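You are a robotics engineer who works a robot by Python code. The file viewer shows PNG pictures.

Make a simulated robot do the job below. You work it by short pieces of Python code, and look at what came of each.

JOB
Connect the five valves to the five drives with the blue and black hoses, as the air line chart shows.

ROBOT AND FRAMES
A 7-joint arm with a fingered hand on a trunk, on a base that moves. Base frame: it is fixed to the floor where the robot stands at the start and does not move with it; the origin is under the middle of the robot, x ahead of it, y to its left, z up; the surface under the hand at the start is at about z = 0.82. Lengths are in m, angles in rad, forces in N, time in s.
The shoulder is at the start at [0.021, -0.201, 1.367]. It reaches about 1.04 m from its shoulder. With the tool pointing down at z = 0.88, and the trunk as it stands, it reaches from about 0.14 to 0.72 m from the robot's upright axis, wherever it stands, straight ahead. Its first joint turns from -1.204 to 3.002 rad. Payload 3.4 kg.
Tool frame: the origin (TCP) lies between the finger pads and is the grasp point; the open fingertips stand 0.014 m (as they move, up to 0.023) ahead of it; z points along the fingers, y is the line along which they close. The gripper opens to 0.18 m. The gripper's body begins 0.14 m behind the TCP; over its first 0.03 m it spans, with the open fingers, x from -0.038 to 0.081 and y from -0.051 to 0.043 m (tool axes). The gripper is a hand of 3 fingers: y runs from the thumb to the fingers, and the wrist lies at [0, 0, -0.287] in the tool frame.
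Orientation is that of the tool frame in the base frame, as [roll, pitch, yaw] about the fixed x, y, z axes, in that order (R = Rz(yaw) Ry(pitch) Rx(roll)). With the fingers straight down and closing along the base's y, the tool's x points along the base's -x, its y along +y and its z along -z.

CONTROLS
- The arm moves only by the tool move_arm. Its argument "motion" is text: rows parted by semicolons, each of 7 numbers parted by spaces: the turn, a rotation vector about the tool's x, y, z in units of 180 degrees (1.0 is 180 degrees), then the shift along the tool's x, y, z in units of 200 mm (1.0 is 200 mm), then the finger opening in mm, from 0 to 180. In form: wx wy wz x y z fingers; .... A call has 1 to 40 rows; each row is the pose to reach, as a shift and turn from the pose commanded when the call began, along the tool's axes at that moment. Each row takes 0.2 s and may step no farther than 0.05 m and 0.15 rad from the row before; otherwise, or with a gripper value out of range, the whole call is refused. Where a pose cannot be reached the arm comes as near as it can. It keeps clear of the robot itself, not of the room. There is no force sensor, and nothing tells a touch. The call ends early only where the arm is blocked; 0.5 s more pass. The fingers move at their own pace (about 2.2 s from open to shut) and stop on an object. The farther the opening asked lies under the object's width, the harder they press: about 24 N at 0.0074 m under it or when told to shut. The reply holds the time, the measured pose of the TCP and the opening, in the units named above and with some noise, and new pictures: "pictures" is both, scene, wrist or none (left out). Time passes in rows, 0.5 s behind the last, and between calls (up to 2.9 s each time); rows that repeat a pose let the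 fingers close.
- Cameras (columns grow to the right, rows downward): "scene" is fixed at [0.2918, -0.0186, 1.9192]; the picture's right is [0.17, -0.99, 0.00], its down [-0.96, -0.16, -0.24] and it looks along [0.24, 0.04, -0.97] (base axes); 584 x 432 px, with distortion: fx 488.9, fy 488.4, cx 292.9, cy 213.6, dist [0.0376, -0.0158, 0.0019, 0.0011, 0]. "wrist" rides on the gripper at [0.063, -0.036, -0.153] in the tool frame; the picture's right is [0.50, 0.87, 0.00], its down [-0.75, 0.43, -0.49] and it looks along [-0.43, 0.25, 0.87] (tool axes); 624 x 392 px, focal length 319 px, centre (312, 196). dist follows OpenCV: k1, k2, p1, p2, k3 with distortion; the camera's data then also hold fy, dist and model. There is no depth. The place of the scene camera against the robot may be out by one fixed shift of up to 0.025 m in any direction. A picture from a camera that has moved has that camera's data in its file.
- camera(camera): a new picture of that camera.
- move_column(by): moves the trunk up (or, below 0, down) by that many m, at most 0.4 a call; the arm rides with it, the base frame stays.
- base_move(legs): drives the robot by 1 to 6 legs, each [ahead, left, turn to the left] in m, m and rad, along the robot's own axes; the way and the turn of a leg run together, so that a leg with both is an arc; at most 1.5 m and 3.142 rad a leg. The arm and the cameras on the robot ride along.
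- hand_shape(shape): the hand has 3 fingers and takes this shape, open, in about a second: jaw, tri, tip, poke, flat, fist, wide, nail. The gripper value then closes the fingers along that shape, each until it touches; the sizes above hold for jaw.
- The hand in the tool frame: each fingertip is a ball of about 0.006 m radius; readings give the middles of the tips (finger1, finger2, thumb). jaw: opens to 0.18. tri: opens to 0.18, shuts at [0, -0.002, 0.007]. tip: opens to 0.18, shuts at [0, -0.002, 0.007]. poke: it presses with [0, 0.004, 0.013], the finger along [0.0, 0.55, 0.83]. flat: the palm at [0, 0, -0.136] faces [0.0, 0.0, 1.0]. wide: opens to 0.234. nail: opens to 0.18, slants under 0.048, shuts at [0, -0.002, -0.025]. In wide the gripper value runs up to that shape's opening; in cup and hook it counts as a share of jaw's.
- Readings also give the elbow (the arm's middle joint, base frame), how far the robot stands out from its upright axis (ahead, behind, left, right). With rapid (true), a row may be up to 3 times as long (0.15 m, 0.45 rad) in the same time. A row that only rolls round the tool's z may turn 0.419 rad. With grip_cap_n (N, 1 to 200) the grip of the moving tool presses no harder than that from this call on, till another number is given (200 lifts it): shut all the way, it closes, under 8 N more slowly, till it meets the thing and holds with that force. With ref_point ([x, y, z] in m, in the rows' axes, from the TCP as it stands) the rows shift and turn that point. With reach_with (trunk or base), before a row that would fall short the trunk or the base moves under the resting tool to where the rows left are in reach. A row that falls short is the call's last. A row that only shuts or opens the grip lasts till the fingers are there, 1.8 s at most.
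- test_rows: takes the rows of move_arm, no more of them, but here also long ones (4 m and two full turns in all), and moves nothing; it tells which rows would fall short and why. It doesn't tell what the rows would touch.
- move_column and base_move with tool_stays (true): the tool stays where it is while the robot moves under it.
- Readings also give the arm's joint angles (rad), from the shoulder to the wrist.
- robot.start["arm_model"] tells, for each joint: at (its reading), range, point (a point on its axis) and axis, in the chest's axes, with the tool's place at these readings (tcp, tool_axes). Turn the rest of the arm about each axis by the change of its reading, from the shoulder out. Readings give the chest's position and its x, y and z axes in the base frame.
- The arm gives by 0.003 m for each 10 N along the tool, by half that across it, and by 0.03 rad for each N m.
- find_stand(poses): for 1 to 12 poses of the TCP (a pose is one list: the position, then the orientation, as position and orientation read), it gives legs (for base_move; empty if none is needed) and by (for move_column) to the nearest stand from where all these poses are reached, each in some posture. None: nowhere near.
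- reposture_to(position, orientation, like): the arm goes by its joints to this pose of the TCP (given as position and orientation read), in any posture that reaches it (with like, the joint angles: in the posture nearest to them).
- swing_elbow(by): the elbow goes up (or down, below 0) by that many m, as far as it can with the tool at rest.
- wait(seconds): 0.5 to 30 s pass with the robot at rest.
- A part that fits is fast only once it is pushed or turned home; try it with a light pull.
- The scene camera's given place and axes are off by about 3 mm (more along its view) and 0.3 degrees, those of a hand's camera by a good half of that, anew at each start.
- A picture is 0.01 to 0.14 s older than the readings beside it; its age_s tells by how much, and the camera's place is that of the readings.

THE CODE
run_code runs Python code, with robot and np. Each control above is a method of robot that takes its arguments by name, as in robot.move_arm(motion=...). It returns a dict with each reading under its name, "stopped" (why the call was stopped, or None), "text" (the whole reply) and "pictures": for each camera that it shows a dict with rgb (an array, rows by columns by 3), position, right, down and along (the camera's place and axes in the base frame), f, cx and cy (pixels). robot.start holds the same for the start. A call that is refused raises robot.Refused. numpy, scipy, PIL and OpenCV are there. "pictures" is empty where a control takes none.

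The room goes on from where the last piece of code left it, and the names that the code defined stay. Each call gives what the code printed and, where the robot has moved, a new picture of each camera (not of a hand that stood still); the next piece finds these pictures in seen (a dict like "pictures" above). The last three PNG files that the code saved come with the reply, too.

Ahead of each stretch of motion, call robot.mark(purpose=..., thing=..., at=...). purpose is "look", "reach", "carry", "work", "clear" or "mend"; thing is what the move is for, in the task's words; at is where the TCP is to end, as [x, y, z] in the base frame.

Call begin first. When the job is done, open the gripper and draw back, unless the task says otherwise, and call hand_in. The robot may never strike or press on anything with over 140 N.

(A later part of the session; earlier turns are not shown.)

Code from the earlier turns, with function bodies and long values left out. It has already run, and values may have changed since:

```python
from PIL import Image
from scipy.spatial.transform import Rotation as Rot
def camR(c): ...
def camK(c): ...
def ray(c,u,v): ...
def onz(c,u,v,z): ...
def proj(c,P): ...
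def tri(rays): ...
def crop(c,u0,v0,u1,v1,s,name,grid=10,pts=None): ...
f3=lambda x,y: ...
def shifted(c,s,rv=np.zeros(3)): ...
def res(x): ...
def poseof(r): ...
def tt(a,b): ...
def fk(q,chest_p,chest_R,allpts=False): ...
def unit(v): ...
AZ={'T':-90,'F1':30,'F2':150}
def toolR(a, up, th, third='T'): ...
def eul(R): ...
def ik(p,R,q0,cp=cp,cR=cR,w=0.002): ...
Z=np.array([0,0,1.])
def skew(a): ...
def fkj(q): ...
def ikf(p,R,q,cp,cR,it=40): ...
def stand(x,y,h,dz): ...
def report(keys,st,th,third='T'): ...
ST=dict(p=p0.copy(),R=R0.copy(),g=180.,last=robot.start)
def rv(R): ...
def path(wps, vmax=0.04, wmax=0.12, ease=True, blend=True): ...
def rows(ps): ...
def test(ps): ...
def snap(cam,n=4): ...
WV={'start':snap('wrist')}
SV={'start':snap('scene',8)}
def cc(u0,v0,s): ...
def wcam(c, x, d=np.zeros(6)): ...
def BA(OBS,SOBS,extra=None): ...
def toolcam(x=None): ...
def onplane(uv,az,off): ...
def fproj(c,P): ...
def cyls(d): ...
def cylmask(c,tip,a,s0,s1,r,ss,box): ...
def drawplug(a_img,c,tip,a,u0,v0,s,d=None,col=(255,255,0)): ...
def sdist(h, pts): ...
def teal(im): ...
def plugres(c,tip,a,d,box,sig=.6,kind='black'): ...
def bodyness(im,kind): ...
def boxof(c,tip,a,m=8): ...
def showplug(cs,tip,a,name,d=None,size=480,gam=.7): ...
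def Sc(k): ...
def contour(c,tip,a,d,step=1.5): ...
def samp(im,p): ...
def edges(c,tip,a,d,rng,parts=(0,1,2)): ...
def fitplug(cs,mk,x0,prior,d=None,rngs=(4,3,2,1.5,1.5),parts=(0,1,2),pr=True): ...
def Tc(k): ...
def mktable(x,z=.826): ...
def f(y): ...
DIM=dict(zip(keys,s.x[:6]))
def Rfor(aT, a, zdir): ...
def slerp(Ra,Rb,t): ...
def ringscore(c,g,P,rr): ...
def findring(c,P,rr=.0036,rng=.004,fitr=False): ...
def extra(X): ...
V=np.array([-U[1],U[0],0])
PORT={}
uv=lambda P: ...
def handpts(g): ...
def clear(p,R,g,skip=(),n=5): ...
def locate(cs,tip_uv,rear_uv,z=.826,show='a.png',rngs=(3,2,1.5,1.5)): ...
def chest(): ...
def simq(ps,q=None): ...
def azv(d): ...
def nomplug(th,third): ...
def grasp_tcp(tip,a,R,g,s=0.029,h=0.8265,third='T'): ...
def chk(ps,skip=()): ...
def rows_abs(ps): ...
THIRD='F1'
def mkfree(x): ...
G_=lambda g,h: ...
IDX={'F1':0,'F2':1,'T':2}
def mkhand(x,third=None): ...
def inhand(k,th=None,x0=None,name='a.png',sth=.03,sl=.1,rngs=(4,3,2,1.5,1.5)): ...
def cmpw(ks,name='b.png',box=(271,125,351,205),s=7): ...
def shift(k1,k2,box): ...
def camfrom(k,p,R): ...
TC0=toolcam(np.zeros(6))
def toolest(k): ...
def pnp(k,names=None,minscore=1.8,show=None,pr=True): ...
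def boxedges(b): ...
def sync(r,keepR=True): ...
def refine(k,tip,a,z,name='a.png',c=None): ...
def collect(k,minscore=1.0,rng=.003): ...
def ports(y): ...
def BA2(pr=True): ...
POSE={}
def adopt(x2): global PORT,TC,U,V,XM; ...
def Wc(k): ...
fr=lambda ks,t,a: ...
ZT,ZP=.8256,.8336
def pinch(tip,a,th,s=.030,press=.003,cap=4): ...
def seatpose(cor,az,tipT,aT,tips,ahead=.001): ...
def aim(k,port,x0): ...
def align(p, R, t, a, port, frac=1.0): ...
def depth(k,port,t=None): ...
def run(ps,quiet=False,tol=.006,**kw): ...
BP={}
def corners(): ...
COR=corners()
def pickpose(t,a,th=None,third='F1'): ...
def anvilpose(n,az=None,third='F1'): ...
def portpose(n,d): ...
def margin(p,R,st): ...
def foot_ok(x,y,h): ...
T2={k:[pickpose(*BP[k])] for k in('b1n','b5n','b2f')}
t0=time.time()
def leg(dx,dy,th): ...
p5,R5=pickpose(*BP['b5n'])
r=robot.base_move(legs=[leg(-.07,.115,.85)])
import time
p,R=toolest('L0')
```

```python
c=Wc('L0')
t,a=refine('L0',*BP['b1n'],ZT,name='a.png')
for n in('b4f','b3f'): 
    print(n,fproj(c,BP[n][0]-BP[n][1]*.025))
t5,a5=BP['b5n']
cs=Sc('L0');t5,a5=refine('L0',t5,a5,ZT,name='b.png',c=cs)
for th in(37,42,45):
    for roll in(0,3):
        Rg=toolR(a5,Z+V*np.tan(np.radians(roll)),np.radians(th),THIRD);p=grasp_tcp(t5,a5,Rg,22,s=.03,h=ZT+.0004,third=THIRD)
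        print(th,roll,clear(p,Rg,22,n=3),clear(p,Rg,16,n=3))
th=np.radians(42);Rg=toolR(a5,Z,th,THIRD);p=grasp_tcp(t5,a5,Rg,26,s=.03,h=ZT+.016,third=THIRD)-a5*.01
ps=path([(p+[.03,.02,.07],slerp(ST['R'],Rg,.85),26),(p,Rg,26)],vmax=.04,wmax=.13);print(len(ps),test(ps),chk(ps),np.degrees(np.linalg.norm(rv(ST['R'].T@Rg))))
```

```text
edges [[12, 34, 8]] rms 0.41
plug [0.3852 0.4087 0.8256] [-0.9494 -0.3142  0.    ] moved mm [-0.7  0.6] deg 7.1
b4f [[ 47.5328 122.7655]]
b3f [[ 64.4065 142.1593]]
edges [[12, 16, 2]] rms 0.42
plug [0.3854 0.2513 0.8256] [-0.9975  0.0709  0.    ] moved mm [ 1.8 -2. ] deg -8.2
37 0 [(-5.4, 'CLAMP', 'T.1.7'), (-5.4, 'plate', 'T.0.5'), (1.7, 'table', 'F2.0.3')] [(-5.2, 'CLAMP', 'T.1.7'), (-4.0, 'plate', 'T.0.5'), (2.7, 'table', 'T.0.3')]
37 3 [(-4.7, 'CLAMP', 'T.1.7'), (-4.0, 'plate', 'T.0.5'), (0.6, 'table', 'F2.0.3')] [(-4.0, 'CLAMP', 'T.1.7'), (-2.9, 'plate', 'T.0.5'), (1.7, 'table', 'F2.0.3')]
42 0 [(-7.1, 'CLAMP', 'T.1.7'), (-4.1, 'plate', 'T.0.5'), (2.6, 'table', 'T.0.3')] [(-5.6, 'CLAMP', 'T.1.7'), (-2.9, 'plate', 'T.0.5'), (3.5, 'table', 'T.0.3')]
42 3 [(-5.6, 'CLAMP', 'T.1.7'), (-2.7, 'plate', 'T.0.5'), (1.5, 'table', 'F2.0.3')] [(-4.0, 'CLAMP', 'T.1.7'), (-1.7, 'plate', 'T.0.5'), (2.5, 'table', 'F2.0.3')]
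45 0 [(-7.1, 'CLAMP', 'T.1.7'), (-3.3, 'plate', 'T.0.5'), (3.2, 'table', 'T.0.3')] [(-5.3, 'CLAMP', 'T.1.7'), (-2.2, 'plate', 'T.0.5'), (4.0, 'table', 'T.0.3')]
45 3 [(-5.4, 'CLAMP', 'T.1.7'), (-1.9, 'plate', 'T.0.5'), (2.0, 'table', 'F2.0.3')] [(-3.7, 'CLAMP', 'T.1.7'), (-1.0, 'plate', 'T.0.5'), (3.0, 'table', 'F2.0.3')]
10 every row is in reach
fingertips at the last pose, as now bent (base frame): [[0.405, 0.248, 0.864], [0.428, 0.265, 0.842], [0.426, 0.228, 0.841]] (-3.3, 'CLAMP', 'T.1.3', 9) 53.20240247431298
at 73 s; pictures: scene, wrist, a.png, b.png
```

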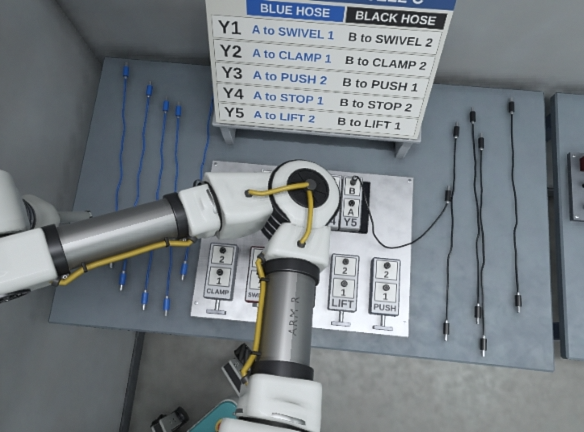

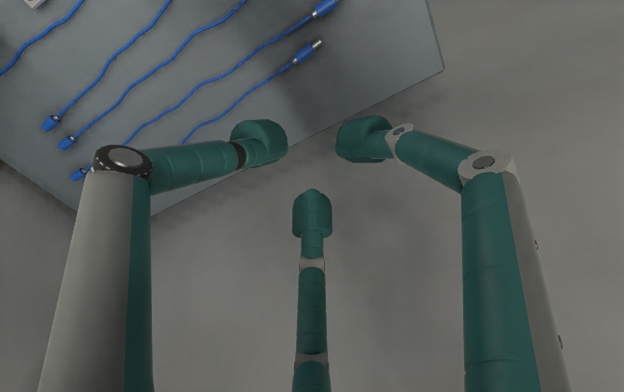

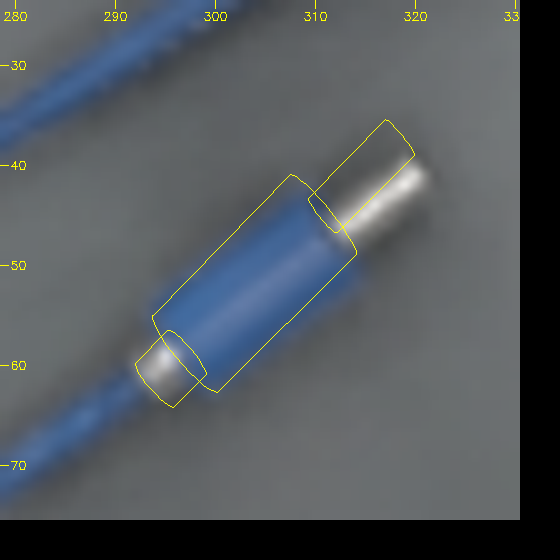

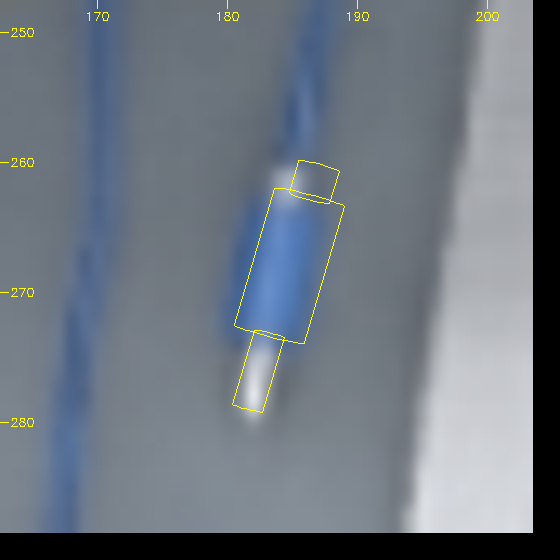

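```python
COL='blue'
def blueness(v): return (v[...,2]-v[...,0])
def edges(c,tip,a,d,rng,parts=(0,1,2)):
    im=c['f32'];ts=np.arange(-rng,rng+.01,.25);out=[]
    for i,(p,n) in enumerate(contour(c,tip,a,d)):
        if i not in parts or len(p)==0: out.append(np.zeros((0,2)));continue
        P=p[:,None]+ts[None,:,None]*n[:,None];f=lambda x:np.sqrt(np.maximum(samp(im,x),0)+8);k=np.arange(len(p))
        if COL=='blue' and i==1:
            g=blueness(f(P-.8*n[:,None]))-blueness(f(P+.8*n[:,None]));thr=.35
        else:
            g=np.linalg.norm(f(P+.6*n[:,None])-f(P-.6*n[:,None]),axis=2);thr=.8
        j=(g*np.exp(-(ts/rng)**2*.5)).argmax(1);q=P[k,j]
        ins=samp(im,q-1.8*n);ok=(g[k,j]>thr)&(j>0)&(j<len(ts)-1)&~teal(ins)&~teal(samp(im,p-2.5*n))
        if COL=='blue' and i==1: ok&=blueness(ins)>.25*ins[...,2]
        out.append(q[ok])
    return out
t,a=refine('L0',*BP['b1n'],ZT,name='a.png')
t5,a5=refine('L0',*BP['b5n'],ZT,name='b.png',c=cs)
print(uv(t5),np.degrees(np.arctan2(a5[1],a5[0])))
for dy in(0,5,10,15):
  for th in(37,42):
    roll=2
    aa=Rot.from_euler('z',dy,degrees=True).apply(a5);tt=t5-a5*.03+aa*.03
    Rg=toolR(aa,Z+V*np.tan(np.radians(roll)),np.radians(th),THIRD);p=grasp_tcp(tt,aa,Rg,22,s=.03,h=ZT+.0004,third=THIRD)
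    print(dy,th,roll,clear(p,Rg,22,n=3),clear(p,Rg,16,n=3))
```

```text
edges [[21, 36, 7]] rms 0.44
plug [0.3842 0.4128 0.8256] [-0.9827 -0.1852  0.    ] moved mm [-0.9  1.5] deg -0.5
edges [[12, 20, 4]] rms 0.26
plug [0.3832 0.2501 0.8256] [-0.9979 -0.0641  0.    ] moved mm [-0.4  0.1] deg -0.5
[0.3999 0.2225 0.8256] -176.3270357326508
0 37 2 [(-3.5, 'plate', 'T.0.7'), (1.0, 'table', 'F2.0.3'), (6.1, 'CLAMP', 'T.1.7')] [(-2.1, 'plate', 'T.0.7'), (2.0, 'table', 'F2.0.3'), (7.0, 'CLAMP', 'T.1.7')]
0 42 2 [(-1.7, 'plate', 'T.0.7'), (1.9, 'table', 'F2.0.3'), (5.2, 'CLAMP', 'T.1.7')] [(-0.6, 'plate', 'T.0.7'), (2.8, 'table', 'F2.0.3'), (6.3, 'CLAMP', 'T.1.7')]
5 37 2 [(-3.0, 'plate', 'T.0.7'), (1.0, 'table', 'F2.0.3'), (11.3, 'CLAMP', 'T.1.5')] [(-1.8, 'plate', 'T.0.8'), (2.1, 'table', 'F2.0.3'), (12.7, 'CLAMP', 'T.1.5')]
5 42 2 [(-1.3, 'plate', 'T.0.7'), (1.9, 'table', 'F2.0.3'), (11.0, 'CLAMP', 'T.1.5')] [(0.3, 'plate', 'T.0.7'), (2.8, 'table', 'F2.0.3'), (12.4, 'CLAMP', 'T.1.7')]
10 37 2 [(-2.3, 'plate', 'T.0.8'), (1.0, 'table', 'F2.0.3'), (16.9, 'CLAMP', 'T.1.3')] [(-0.9, 'plate', 'T.0.8'), (2.1, 'table', 'F2.0.3'), (18.1, 'CLAMP', 'T.1.5')]
10 42 2 [(-0.3, 'plate', 'T.0.7'), (1.9, 'table', 'F2.0.3'), (16.4, 'CLAMP', 'T.1.5')] [(0.9, 'plate', 'T.0.8'), (2.9, 'table', 'F2.0.3'), (17.6, 'CLAMP', 'T.1.5')]
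15 37 2 [(-1.3, 'plate', 'T.1.0'), (1.0, 'table', 'F2.0.3'), (21.6, 'CLAMP', 'T.1.3')] [(-0.1, 'plate', 'T.1.0'), (2.1, 'table', 'F2.0.3'), (23.1, 'CLAMP', 'T.1.3')]
15 42 2 [(0.8, 'plate', 'T.0.8'), (1.9, 'table', 'F2.0.3'), (21.3, 'CLAMP', 'T.1.3')] [(2.2, 'plate', 'T.1.0'), (2.9, 'table', 'F2.0.3'), (22.8, 'CLAMP', 'T.1.3')]
at 73 s; pictures: a.png, b.png
```

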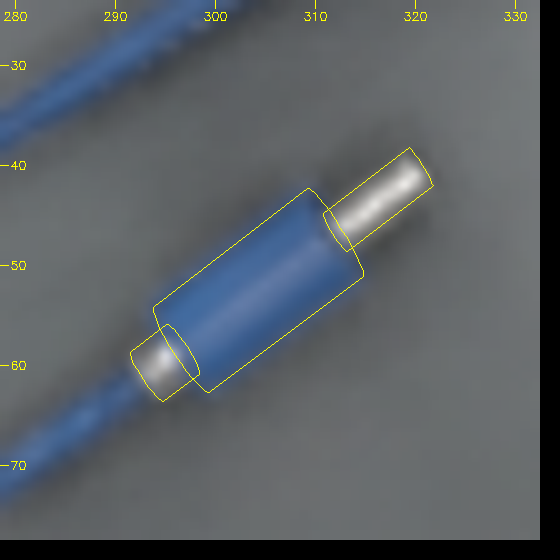

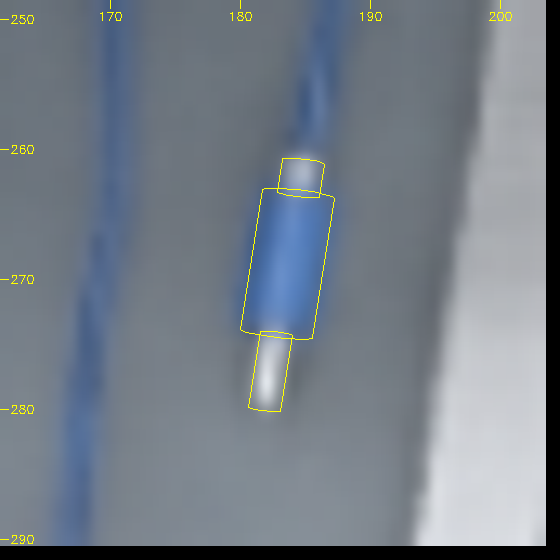

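```python
def pickR(a,th,roll=0.,yaw=0.):
    aa=Rot.from_euler('z',yaw,degrees=True).apply(a);left=np.cross(Z,aa)
    return toolR(aa,Z+left*np.tan(np.radians(roll)),np.radians(th),THIRD)
def Gp(tip,a,Rg,g,h,s=.03): return grasp_tcp(tip,a,Rg,g,s=s,h=tip[2]+.0004+h,third=THIRD)
def pre(tip,a,Rg): return Gp(tip,a,Rg,26,.016)-a*.01
def pinch2(tip,a,Rg,s=.03,press=.003):
    G_=lambda g,h:Gp(tip,a,Rg,g,h,s)
    return [(G_(25,.008)-a*.003,slerp(ST['R'],Rg,.7),25),(G_(24,.0015),Rg,24),(G_(22,-press+.001),Rg,22),(G_(16,-press),Rg,17),(G_(16,-press),Rg,11),(G_(16,-press),Rg,11)]
Rg=pickR(a5,43,-2.5,2);p=pre(t5,a5,Rg);print(clear(Gp(t5,a5,Rg,22,0),Rg,22,n=3))
ps=path([(p+[.02,.025,.07],slerp(ST['R'],Rg,.85),26),(p,Rg,26)],vmax=.04,wmax=.13);s=test(ps);print(len(ps),s,chk(ps))
if s.startswith('every') and chk(ps)[0]>2:
    robot.mark(purpose='reach',thing='near plug of the first blue hose',at=Gp(t5,a5,Rg,16,0).tolist())
    run(ps);WV['p5']=snap('wrist');t5,a5=refine('p5',t5,a5,ZT)
```

```text
[(-1.0, 'plate', 'T.0.7'), (1.8, 'table', 'F2.0.3'), (7.8, 'CLAMP', 'T.1.7')]
10 every row is in reach
fingertips at the last pose, as now bent (base frame): [[0.402, 0.249, 0.865], [0.422, 0.27, 0.841], [0.427, 0.232, 0.842]] (9.4, 'CLAMP', 'T.1.3', 9)
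t 75.1 pos [0.4232 0.2512 0.8526] err mm [ 1.5 -1.9 -1.1] rot [-2.1  2.7 -0.8] w 0.026 q [ 0.82  0.82 -1.02  1.28  1.83 -1.79 -0.94] 
tips [[16.3, 10.0, 8.2], [-17.4, 9.9, 7.8], [0.9, -20.4, 7.2]] chest z 1.3554
edges [[10, 66, 22]] rms 0.39
plug [0.3821 0.2516 0.8256] [-0.9992 -0.0397  0.    ] moved mm [-1.1  0.8] deg -1.4
at 75 s; pictures: scene, wrist, a.png
```

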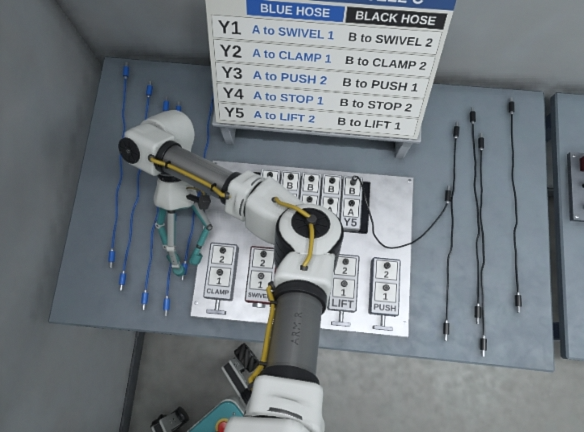

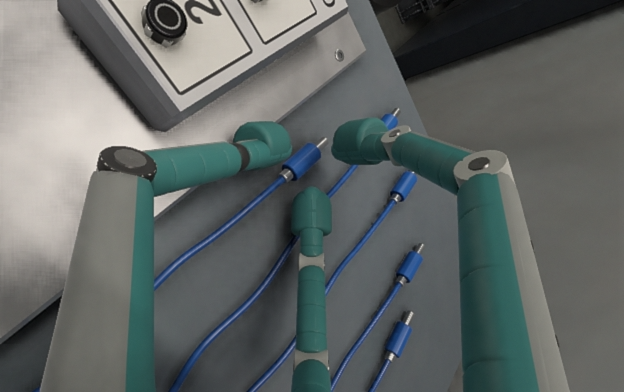

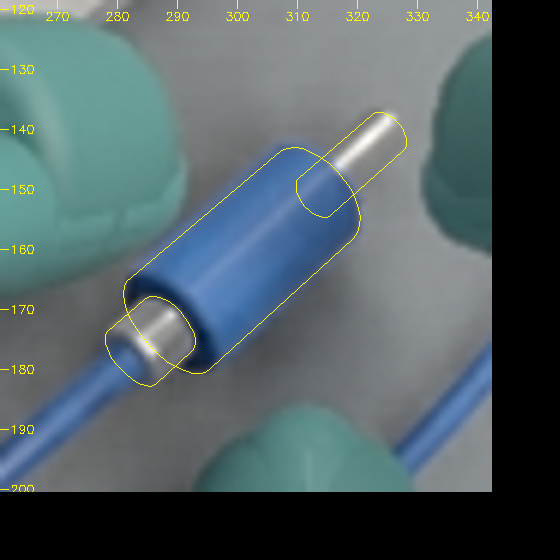

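```python
def campose(n=12):
    fs=[robot.camera(camera='wrist')['pictures']['wrist'] for i in range(n)];P=[];Rs=[]
    for w in fs:
        Rc=Rot.from_matrix(camR(w).T@camR(TC0)).as_matrix();P.append(np.array(w['position'])-Rc@TC0['position']);Rs.append(Rc)
    P=np.array(P);R=Rot.from_matrix(Rs).mean().as_matrix();print('scatter',np.round(P.std(0)*1e3,2))
    return P.mean(0),R
p,R=campose();print('vs cmd',np.round((p-ST['p'])*1e3,1),np.round(rv(R@ST['R'].T)*1e3,1))
p2,R2,obs=pnp('p5')
for k in('pre3','l3','d3','h3','r3b','p5'):
    w=WV[k];Rc=Rot.from_matrix(camR(w).T@camR(TC0)).as_matrix();pc=w['position']-Rc@TC0['position']
    print(k,np.round((pc-w['cmd'][0])*1e3,1),np.round((w['tool'][0]-w['cmd'][0])*1e3,1),np.round(rv(Rc@w['cmd'][1].T)*1e3,1))
```

```text
scatter [0. 0. 0.]
vs cmd [ 1.5 -0.3 -2.5] [-0.3  0.9  0.7]
{'CLAMP2': (6.0, [-0.3, 1.2])} 
corr [ 0.3 -1.1  0.   0.1  0.   0. ] res px [-0.1 -0. ] vs cmd [ 1.3 -1.9 -1.2] [-1.2  1.8 -0. ]
pre3 [-1.4 -0.  -0.4] [-0.5  1.   1. ] [-0.3  1.2  0.2]
l3 [-0.9  1.1  0.8] [-1.2  1.   1.5] [-2.3  0.9 -3.5]
d3 [-1.5  0.6  0.6] [-0.9  0.5  0.7] [ 1.3 -0.4  3.1]
h3 [-2.4  1.6  0.3] [-1.5  1.1 -1.4] [ 0.8 -1.6 -0.3]
r3b [-0.9  2.  -1.7] [ 0.8  2.3 -0.9] [-0.9 -1.9  3.9]
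p5 [ 1.5 -0.3 -2.5] [ 1.5 -1.9 -1.1] [-0.3  0.9  0.7]
at 75 s; pictures: none, as the robot has not moved
```

```python
def adopt(k,p,R=None):
    # take the estimate as the commanded pose (free air only)
    ST['p']=np.array(p,float).copy()
    if R is not None: ST['R']=R.copy()
    POSE[k]=(ST['p'].copy(),ST['R'].copy() if R is None else R.copy());WV[k]['cmd']=(ST['p'].copy(),ST['R'].copy())
adopt('p5',ST['p']+np.array([1.3,-1.5,-1.4])*1e-3)
t5,a5=refine('p5',t5,a5,ZT,c=Wc('p5'),name=None)
def nominal(Rg,tip,a,s=.03):
    p=Gp(tip,a,Rg,16,0,s);return Rg.T@(tip-p),Rg.T@a
TIPS16=np.array([np.r_[azv(AZ[f])[:2]*.0138,.007] for f in sorted(IDX,key=IDX.get)])
Rg=pickR(a5,43,-2.5,2);ps=pinch2(t5,a5,Rg);print(chk(ps[:2]))
tT,aT_=nominal(Rg,t5,a5);print(tT,aT_,TIPS16)
cor,az=COR['CLAMPFL'];pS,RS=seatpose(cor,az,tT,aT_,TIPS16);print(pS,clear(pS-Z*.0065,RS,19,n=4))
robot.mark(purpose='reach',thing='near plug of the first blue hose',at=ps[-1][0].tolist())
r=run(ps,grip_cap_n=4)
p0=ST['p'].copy();ps=[(p0+Z*h,Rg,11) for h in(.004,.012)]
sv=dict(ST);ST['p']=ps[-1][0];ps+=path([(p0+Z*.05+[0,.003,0],Rg,11),(pS+Z*.03+[0,.012,0],slerp(Rg,RS,.9),11),(pS+Z*.012,RS,11)],vmax=.025,wmax=.12);ST.update(sv)
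print(len(ps),test(ps),chk(ps[2:]))
WV['g5']=snap('wrist');cmpw(['p5','g5'])
```

```text
edges [[10, 66, 21]] rms 0.38
plug [0.3826 0.2508 0.8256] [-0.9992 -0.04    0.    ] moved mm [ 0.5 -0.8] deg 0.0
(-0.1, 'plate', 'T.0.5', 1)
[0.0109 0.0075 0.0292] [0.5738 0.3715 0.7299] [[ 0.012   0.0069  0.007 ]
 [-0.012   0.0069  0.007 ]
 [ 0.     -0.0138  0.007 ]]
[0.4707 0.1988 0.878 ] [(4.3, 'CLAMP', 'F2.0.0'), (8.2, 'fCLAMP2', 'F1.0.0'), (29.0, 'plate', 'T.0.3'), (37.0, 'table', 'T.0.3')]
t 77.0 pos [0.4122 0.2531 0.8362] err mm [-0.7  0.7  3.3] rot [-3.8  2.4  0.6] w 0.0157 q [ 0.78  0.81 -1.02  1.29  1.82 -1.75 -0.92] 
tips [[7.0, 3.5, 5.2], [-10.5, 6.9, 5.7], [0.1, -12.2, 6.2]] chest z 1.3554
13 every row is in reach
fingertips at the last pose, as now bent (base frame): [[0.464, 0.191, 0.894], [0.461, 0.205, 0.884], [0.478, 0.192, 0.883]] (13.3, 'CLAMP', 'T.1.5', 0)
at 77 s; pictures: scene, wrist, b.png
```

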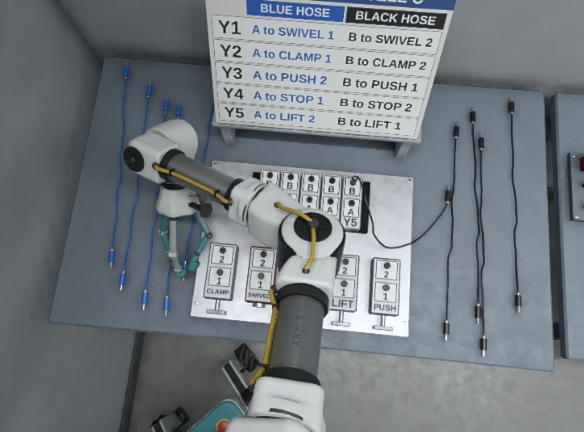

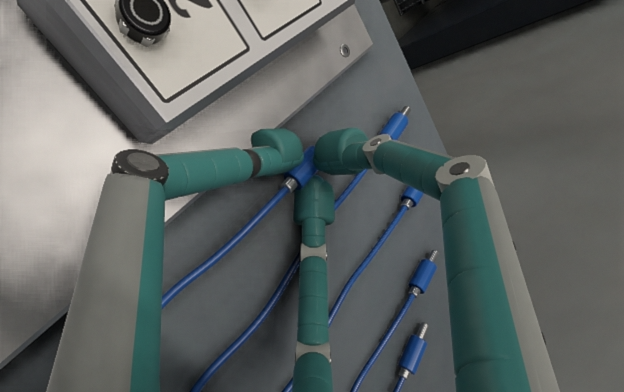

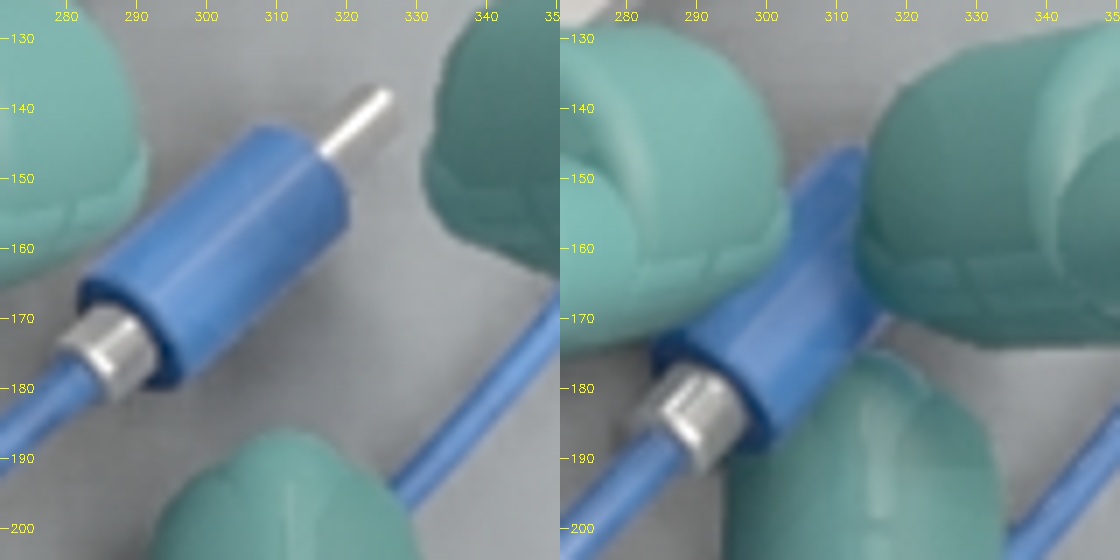

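```python
robot.mark(purpose='carry',thing='near plug of the first blue hose',at=pS.tolist())
r=run(ps);WV['a5']=snap('wrist')
tipT,aT,xh=inhand('a5',th=np.radians(43),sth=.1);p,R,obs=pnp('a5',minscore=1.5)
cmpw(['g5','a5','l3'])
```

```text
t 80.2 pos [0.4708 0.1986 0.8911] err mm [ 0.1 -0.2  1.1] rot [-0.8  3.7 -0.5] w 0.0134 q [ 1.24  0.75 -1.66  1.26  1.84 -1.9  -1.59] 
tips [[6.6, 2.4, 5.4], [-9.5, 6.0, 6.1], [0.5, -12.9, 7.6]] chest z 1.3539
edges [[0, 40, 30]] rms 0.41
centre [-4.8 -3.5  8.7] tip [11.2  5.1 28.7] a [0.592  0.3175 0.7407] theta 42.2 ball dist [11.8, 10.7, 10.9] s [20.8, 28.7, 27.7] pinch above axis 1.5
{'CLAMP2': (4.1, [0.6, 1.6])} 
corr [-0.2 -1.4  0.5 -0.2  0.1  0. ] res px [ 0.1 -0.1] vs cmd [-0.6 -1.3  1.5] [-1.9  4.1 -0.7]
at 81 s; pictures: scene, wrist, a.png, b.png
```

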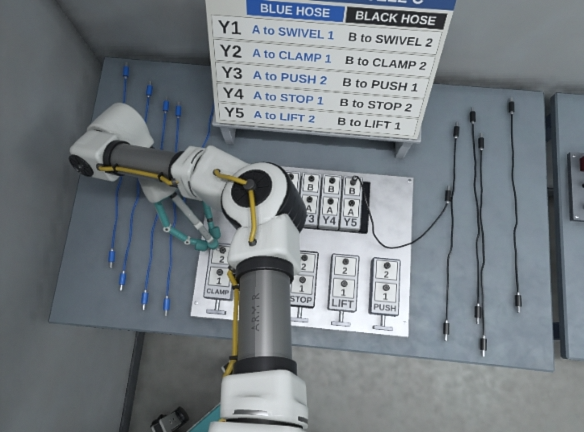

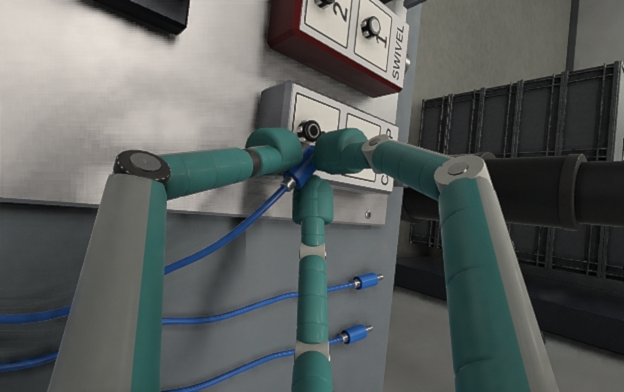

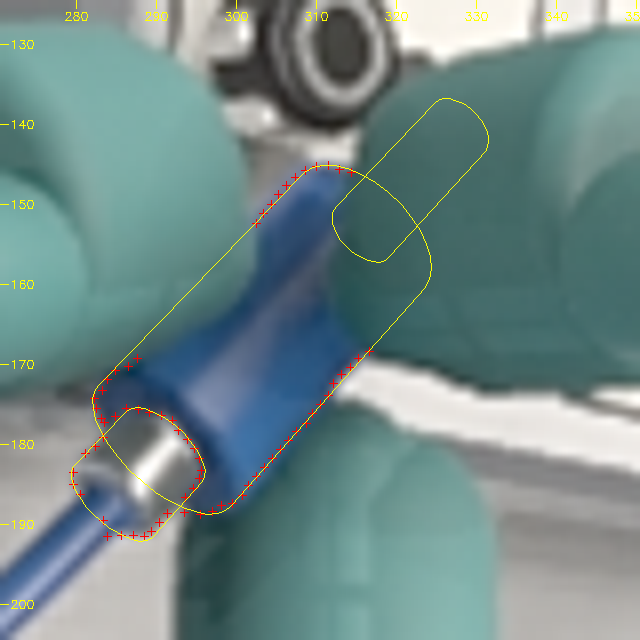

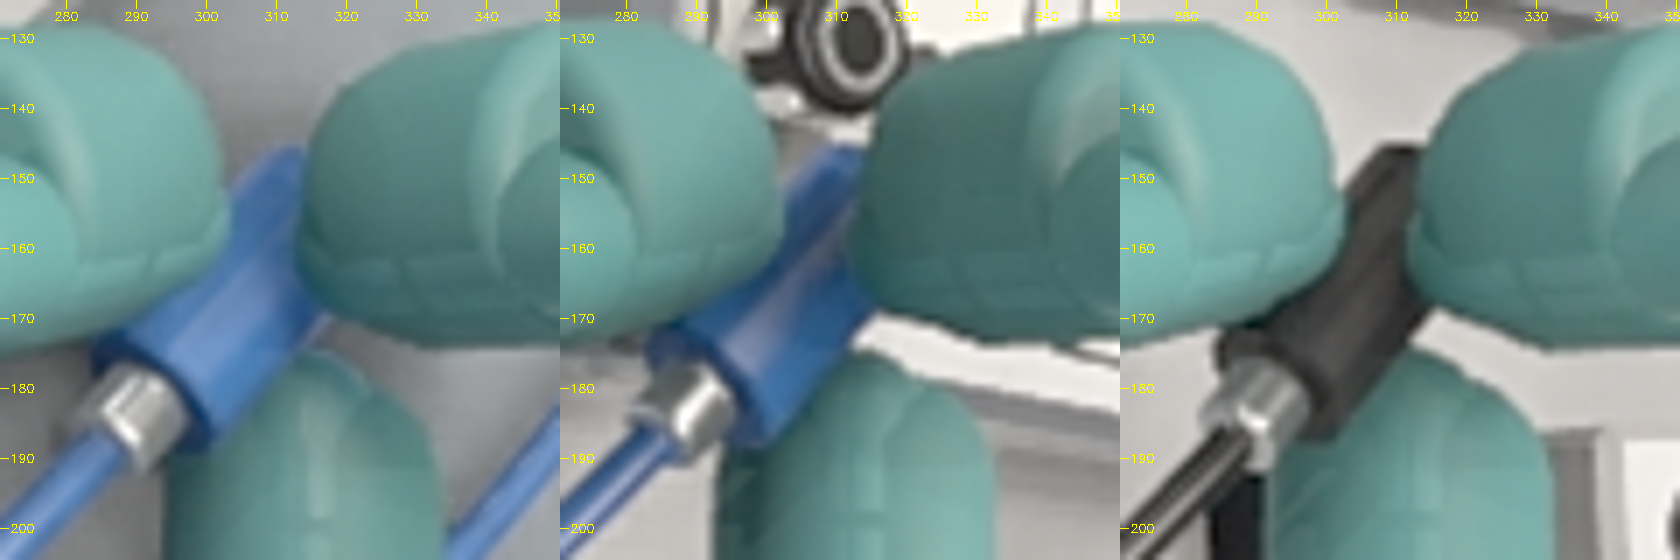

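```python
def seatrows(cname,k,p,R,az=None,ahead=.001):
    cor,a0=COR[cname];pS,RS=seatpose(cor,a0 if az is None else az,tipT,aT,WV[k]['tips'],ahead)
    pS=pS+(ST['p']-p);RS=ST['R']@R.T@RS
    return [((ST['p']+pS)/2*[0,0,1]+pS*[1,1,0],RS,11),(pS,RS,11),(pS-Z*.0025,RS,11),(pS-Z*.0065,RS,19),(pS-Z*.0065,RS,19)]
ps=seatrows('CLAMPFL','a5',p,R);print([np.round((q[0]-ST['p'])*1e3,1) for q in ps],np.round(rv(ps[-1][1]@ST['R'].T)*1e3,1),clear(*ps[-1],n=3))
robot.mark(purpose='work',thing='seat the blue plug in the fingers',at=ps[-1][0].tolist())
r=run(ps);WV['s5']=snap('wrist');t_,a_,x_=inhand('s5',x0=xh+np.r_[-azv(AZ[THIRD])[:2]*-.003,-.003,0,0],sth=.1);cmpw(['a5','s5','s3c'])
```

```text
[array([ 0.3,  2.7, -6.8]), array([  0.3,   2.7, -13.5]), array([  0.3,   2.7, -16. ]), array([  0.3,   2.7, -20. ]), array([  0.3,   2.7, -20. ])] [-49.7 -39.2 -55.2] [(5.3, 'CLAMP', 'T.0.0'), (10.9, 'fCLAMP2', 'F1.0.0'), (27.6, 'plate', 'F2.0.3')]
t 82.1 pos [0.4712 0.2023 0.8738] err mm [0.2 0.8 3.9] rot [-1.7  2.6  4.5] w 0.0188 q [ 1.25  0.7  -1.74  1.19  1.87 -1.86 -1.56] 
tips [[12.9, 5.7, 6.8], [-12.2, 7.4, 6.4], [0.3, -14.7, 7.2]] chest z 1.3556
edges [[0, 52, 16]] rms 0.72
centre [ 0.2 -0.8  3.8] tip [19.6  5.7 21.4] a [0.7201 0.2419 0.6503] theta 48.9 ball dist [7.3, 14.2, 14.2] s [14.3, 32.2, 28.1] pinch above axis -6.5
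at 82 s; pictures: scene, wrist, a.png, b.png
```

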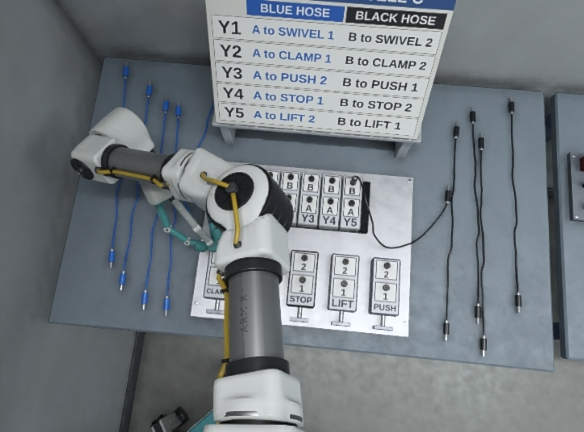

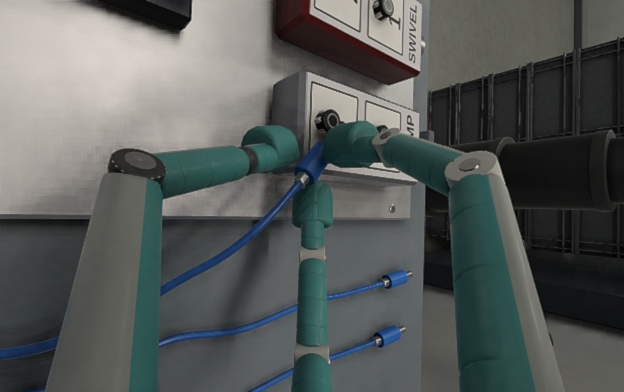

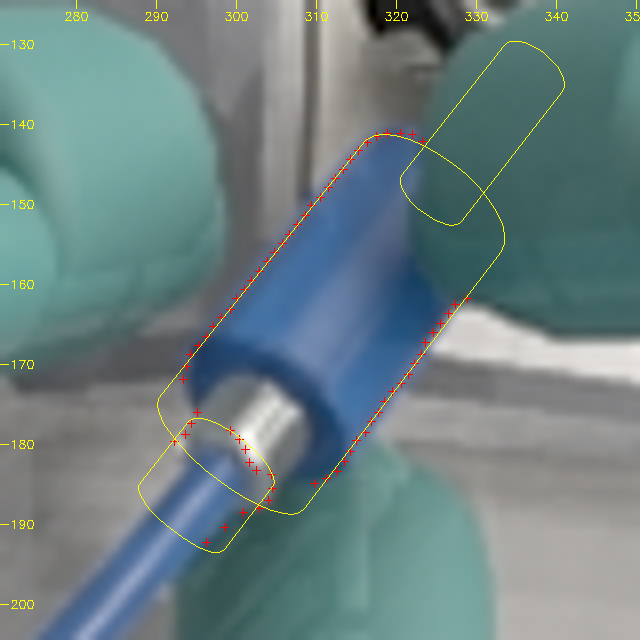

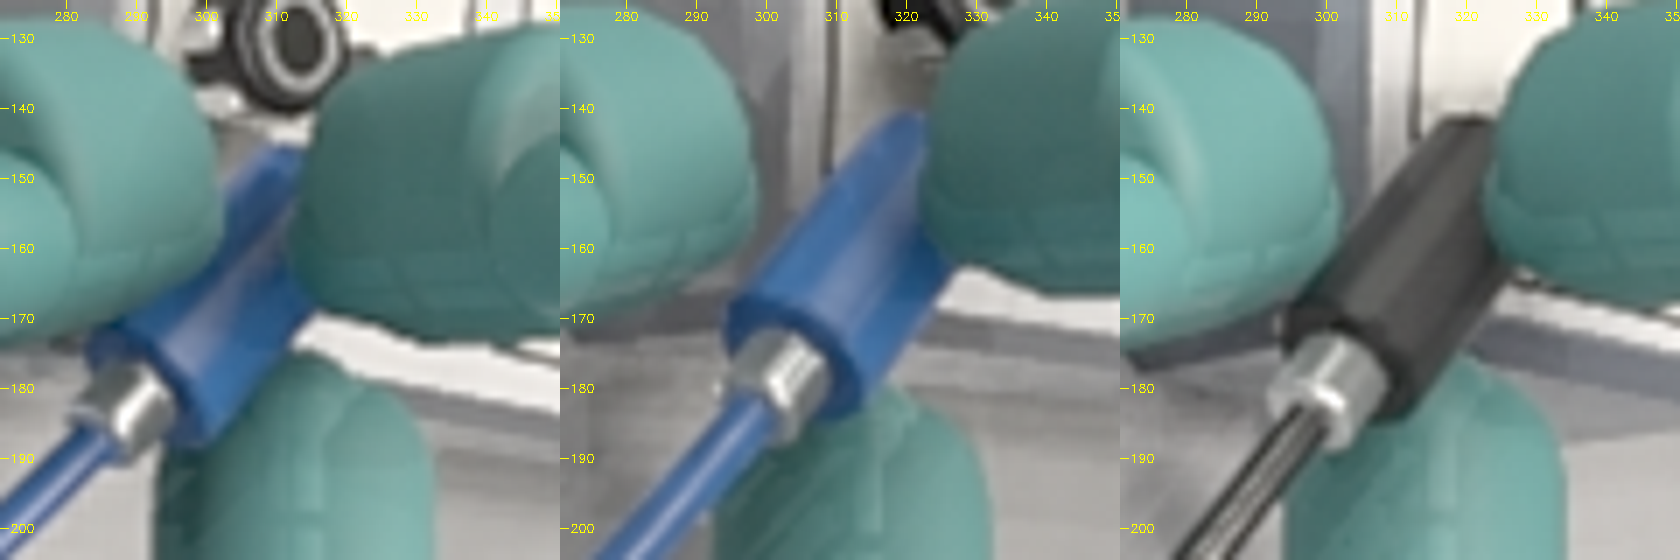

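```python
import io,contextlib
def quiet(f,*a,**k):
    with contextlib.redirect_stdout(io.StringIO()): return f(*a,**k)
def fitscore(c,tip,a):
    E=edges(c,tip,a,DIM,1.5);s=0
    for cy,q in zip(cyls(DIM),E):
        if len(q): s+=np.exp(-(sdist(cylmask(c,tip,a,*cy,1,None),q)/.6)**2).sum()
    return s
def inhand2(k,x0,sth=.15,name='a.png',ds=(-.003,0,.003),dt=(-.002,0,.002),rngs=(3,2,1.5,1.5)):
    best=None;t,a=mkhand(x0);n=unit(np.cross(np.cross(a,azv(AZ[THIRD])),a))
    for d1 in ds:
        for d2 in dt:
            x=x0.copy();x[:3]+=a*d1+n*d2
            t_,a_,x_=quiet(inhand,k,x0=x,th=x0[4],sth=sth,name=None,rngs=rngs);s=fitscore(Tc(k),t_,a_)
            if best is None or s>best[0]: best=(s,x_)
    print('score',round(best[0],1),end=' ');return inhand(k,x0=best[1],th=x0[4],sth=sth,name=name,rngs=(1.5,))
t_,a_,x_=inhand2('s5',np.r_[.001,0,.007,0,np.radians(43)])
COL='black'
for k in('s3c','s3d','d3'):
    print(k,np.round(WV[k]['tips']*1e3,1).tolist(),np.round(WV[k]['cmd'][0],4),np.round((WV[k]['tool'][0]-WV[k]['cmd'][0])*1e3,1))
COL='blue'
cmpw(['s5','s3c','s3d','d3'],s=5)
```

```text
score 77.3 edges [[0, 57, 31]] rms 0.3
centre [1.1 0.1 6.8] tip [14.9  6.8 29. ] a [0.5092 0.2481 0.8241] theta 34.4 ball dist [10.7, 14.3, 14.3] s [19.6, 32.3, 30.7] pinch above axis -6.6
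s3c [[12.9, 7.3, 6.2], [-8.0, 7.0, 6.0], [-0.6, -12.4, 6.0]] [ 0.5014 -0.211   0.8703] [ 0.4  0.1 -0.5]
s3d [[12.9, 7.2, 5.9], [-7.3, 3.7, 6.5], [-0.2, -8.5, 5.6]] [ 0.5014 -0.211   0.9103] [-1.1  0.7  0.1]
d3 [[12.9, 7.2, 5.9], [-7.3, 3.7, 6.5], [-0.3, -6.6, 5.6]] [ 0.305 -0.455  0.965] [-0.9  0.5  0.7]
at 82 s; pictures: a.png, b.png
```

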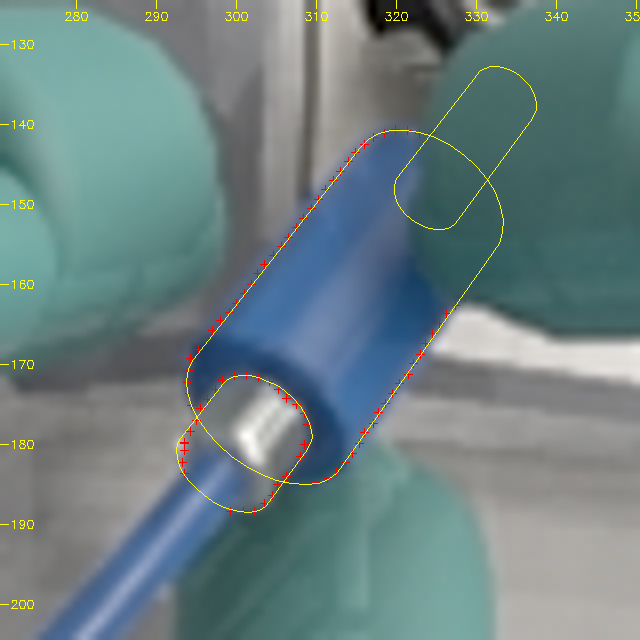

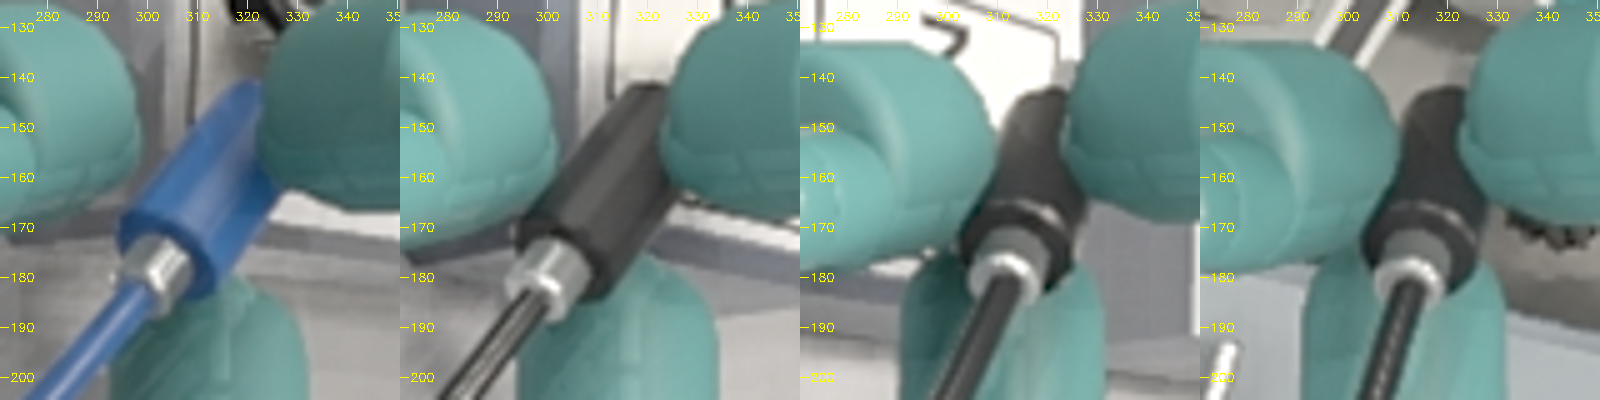

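```python
p0=ST['p'].copy();R0=ST['R'].copy()
ps=[(p0,R0,11),(p0+Z*.001,R0,0),(p0+Z*.004,R0,0),(p0+Z*.013,R0,0),(p0+Z*.028,R0,0),(p0+Z*.045,R0,0)]
robot.mark(purpose='carry',thing='near plug of the first blue hose',at=(PORT['LIFT2']+Z*.04).tolist())
r=run(ps,grip_cap_n=12);WV['c5']=snap('wrist');SV['c5']=snap('scene')
XH=np.r_[.0031,.002,.0055,0,np.radians(14)]
tipT,aT,xh=inhand2('c5',XH,sth=.3);cmpw(['s5','c5','d3'])
```

```text
t 84.4 pos [0.4709 0.2004 0.9149] err mm [-0.1 -1.1 -0. ] rot [ 2.1 -0.6  2.1] w 0.0161 q [ 1.35  0.75 -1.79  1.3   1.94 -1.88 -1.5 ] 
tips [[9.5, 4.6, 6.2], [-8.1, 4.4, 5.0], [-0.5, -9.6, 5.5]] chest z 1.354
score 59.3 edges [[0, 47, 30]] rms 0.42
centre [0.8 0.4 6.6] tip [ 7.3  4.6 32.5] a [0.2401 0.1559 0.9582] theta 16.6 ball dist [9.4, 9.4, 9.7] s [24.7, 30.1, 30.0] pinch above axis -5.3
at 84 s; pictures: scene, wrist, a.png, b.png
```

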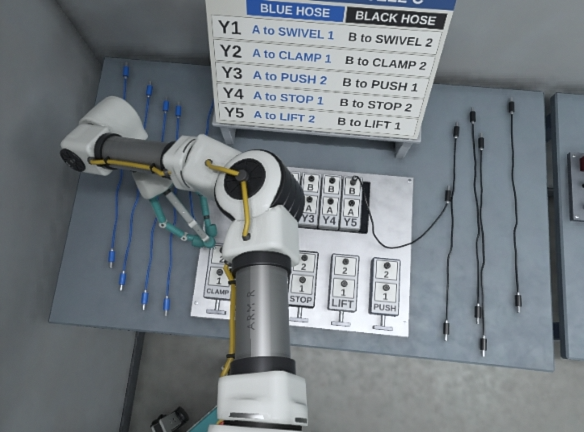

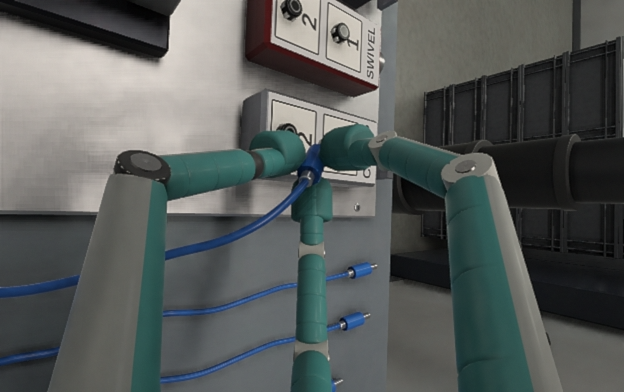

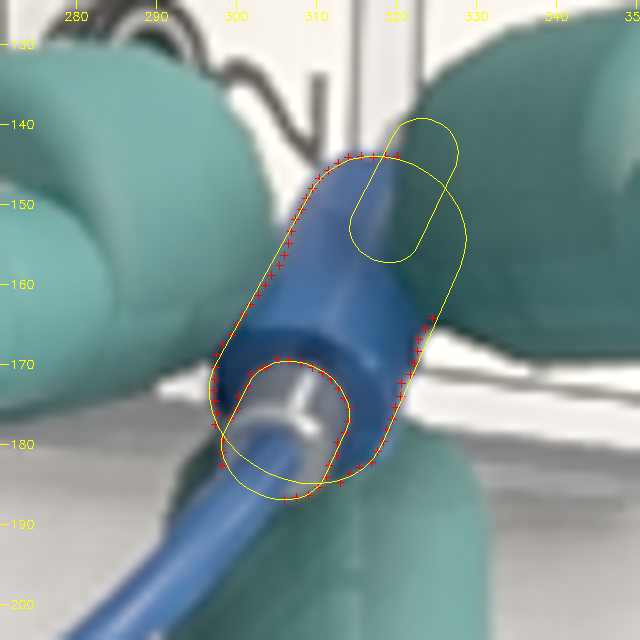

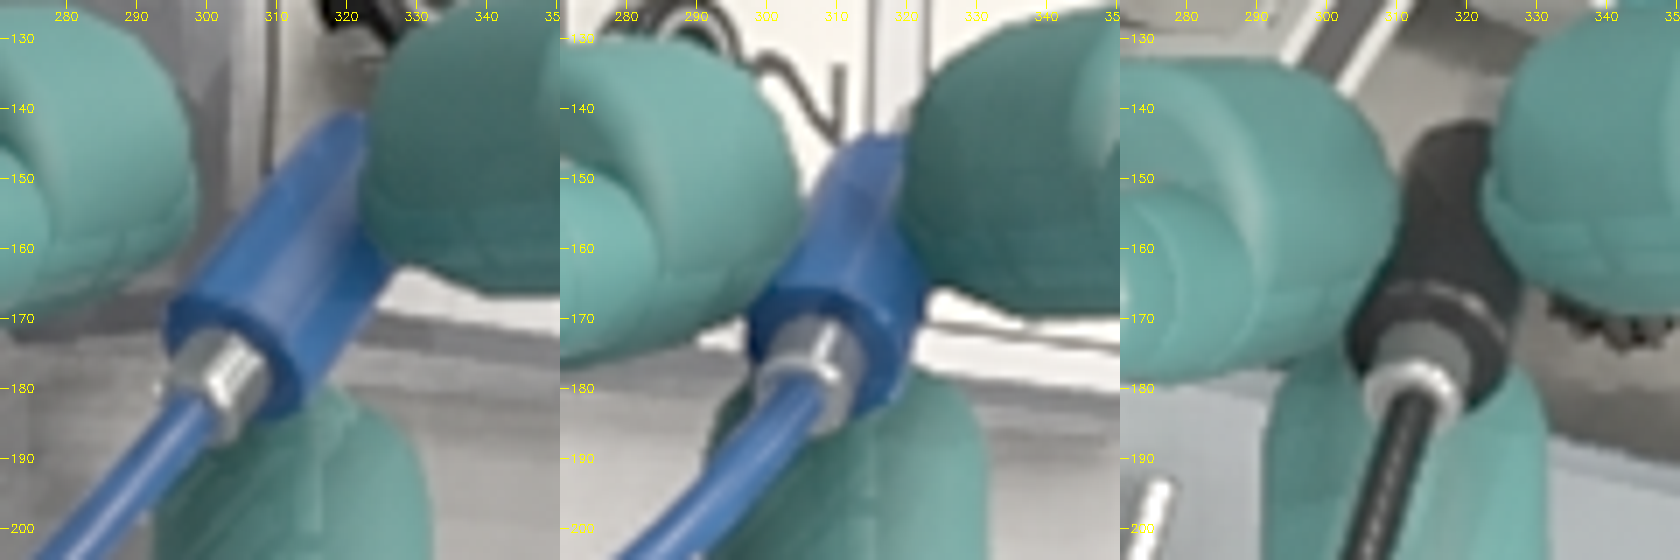

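```python
def hoverpose(port,d,h=.018):
    Ri=Rfor(aT,-Z,azv(d));return PORT[port]+Z*h-Ri@tipT,Ri
ph,Ri=hoverpose('LIFT2',49);print(ph,clear(ph-Z*.035,Ri,8,n=4))
for xd in(.21,.18,.15):
    wps=[([.40,.245,.93],slerp(ST['R'],Ri,.15),0),([xd+.03,.275,.925],slerp(ST['R'],Ri,.5),0),([xd,.255,.925],slerp(ST['R'],Ri,.6),0),([xd+.03,.17,.94],slerp(ST['R'],Ri,.75),0),([.38,-.02,.95],slerp(ST['R'],Ri,.95),0),(ph+[-.01,.005,.012],Ri,0),(ph,Ri,0)]
    ps=path(wps,vmax=.035,wmax=.12);print(xd,len(ps),test(ps)[:400],chk(ps))
Image.fromarray(SV['c5']['rgb']).resize((1168,864),Image.BICUBIC).save('a.png')
```

```text
[ 0.4738 -0.0949  0.922 ] [(1.1, 'fLIFT2', 'F1.0.0'), (9.5, 'LIFT', 'F1.0.0'), (24.6, 'fLIFT1', 'F1.0.5'), (35.7, 'PUSH', 'F1.1.0')]
0.21 23 would fall short: row 9, 10, 11, 12, 13, 14, 15, 16, 17, 18, 19, 20, 21, 22, 23 (row 9: joint 4 at its end (1 is at the shoulder); short by 0.004 m and 0.017 rad; another posture of the arm reaches the last pose; with reach_with the robot looks for a place from which the rows are in reach)
fingertips at the last pose, as now bent (base frame): [[0.469, -0.103, 0.915], [0.47, -0.085, 0.921], [0.484 (37.2, 'fLIFT2', 'F1.0.0', 22)
0.18 24 would fall short: row 10, 11, 12, 13, 14, 15, 16, 17, 18, 19, 20, 21, 22, 23, 24 (row 10: joint 4 at its end (1 is at the shoulder); short by 0.019 m and 0.052 rad; another posture of the arm reaches the last pose; with reach_with the robot looks for a place from which the rows are in reach)
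fingertips at the last pose, as now bent (base frame): [[0.469, -0.103, 0.915], [0.47, -0.085, 0.921], [0.4 (37.2, 'fLIFT2', 'F1.0.0', 23)
0.15 26 would fall short: row 11, 12, 13, 14, 15, 16, 17, 18, 19, 20, 21, 22, 23, 24, 25, 26 (row 11: joint 4 at its end (1 is at the shoulder); short by 0.022 m and 0.07 rad; another posture of the arm reaches the last pose; with reach_with the robot looks for a place from which the rows are in reach)
fingertips at the last pose, as now bent (base frame): [[0.469, -0.103, 0.915], [0.47, -0.085, 0.921], [ (37.2, 'fLIFT2', 'F1.0.0', 25)
at 84 s; pictures: scene, wrist, a.png
```

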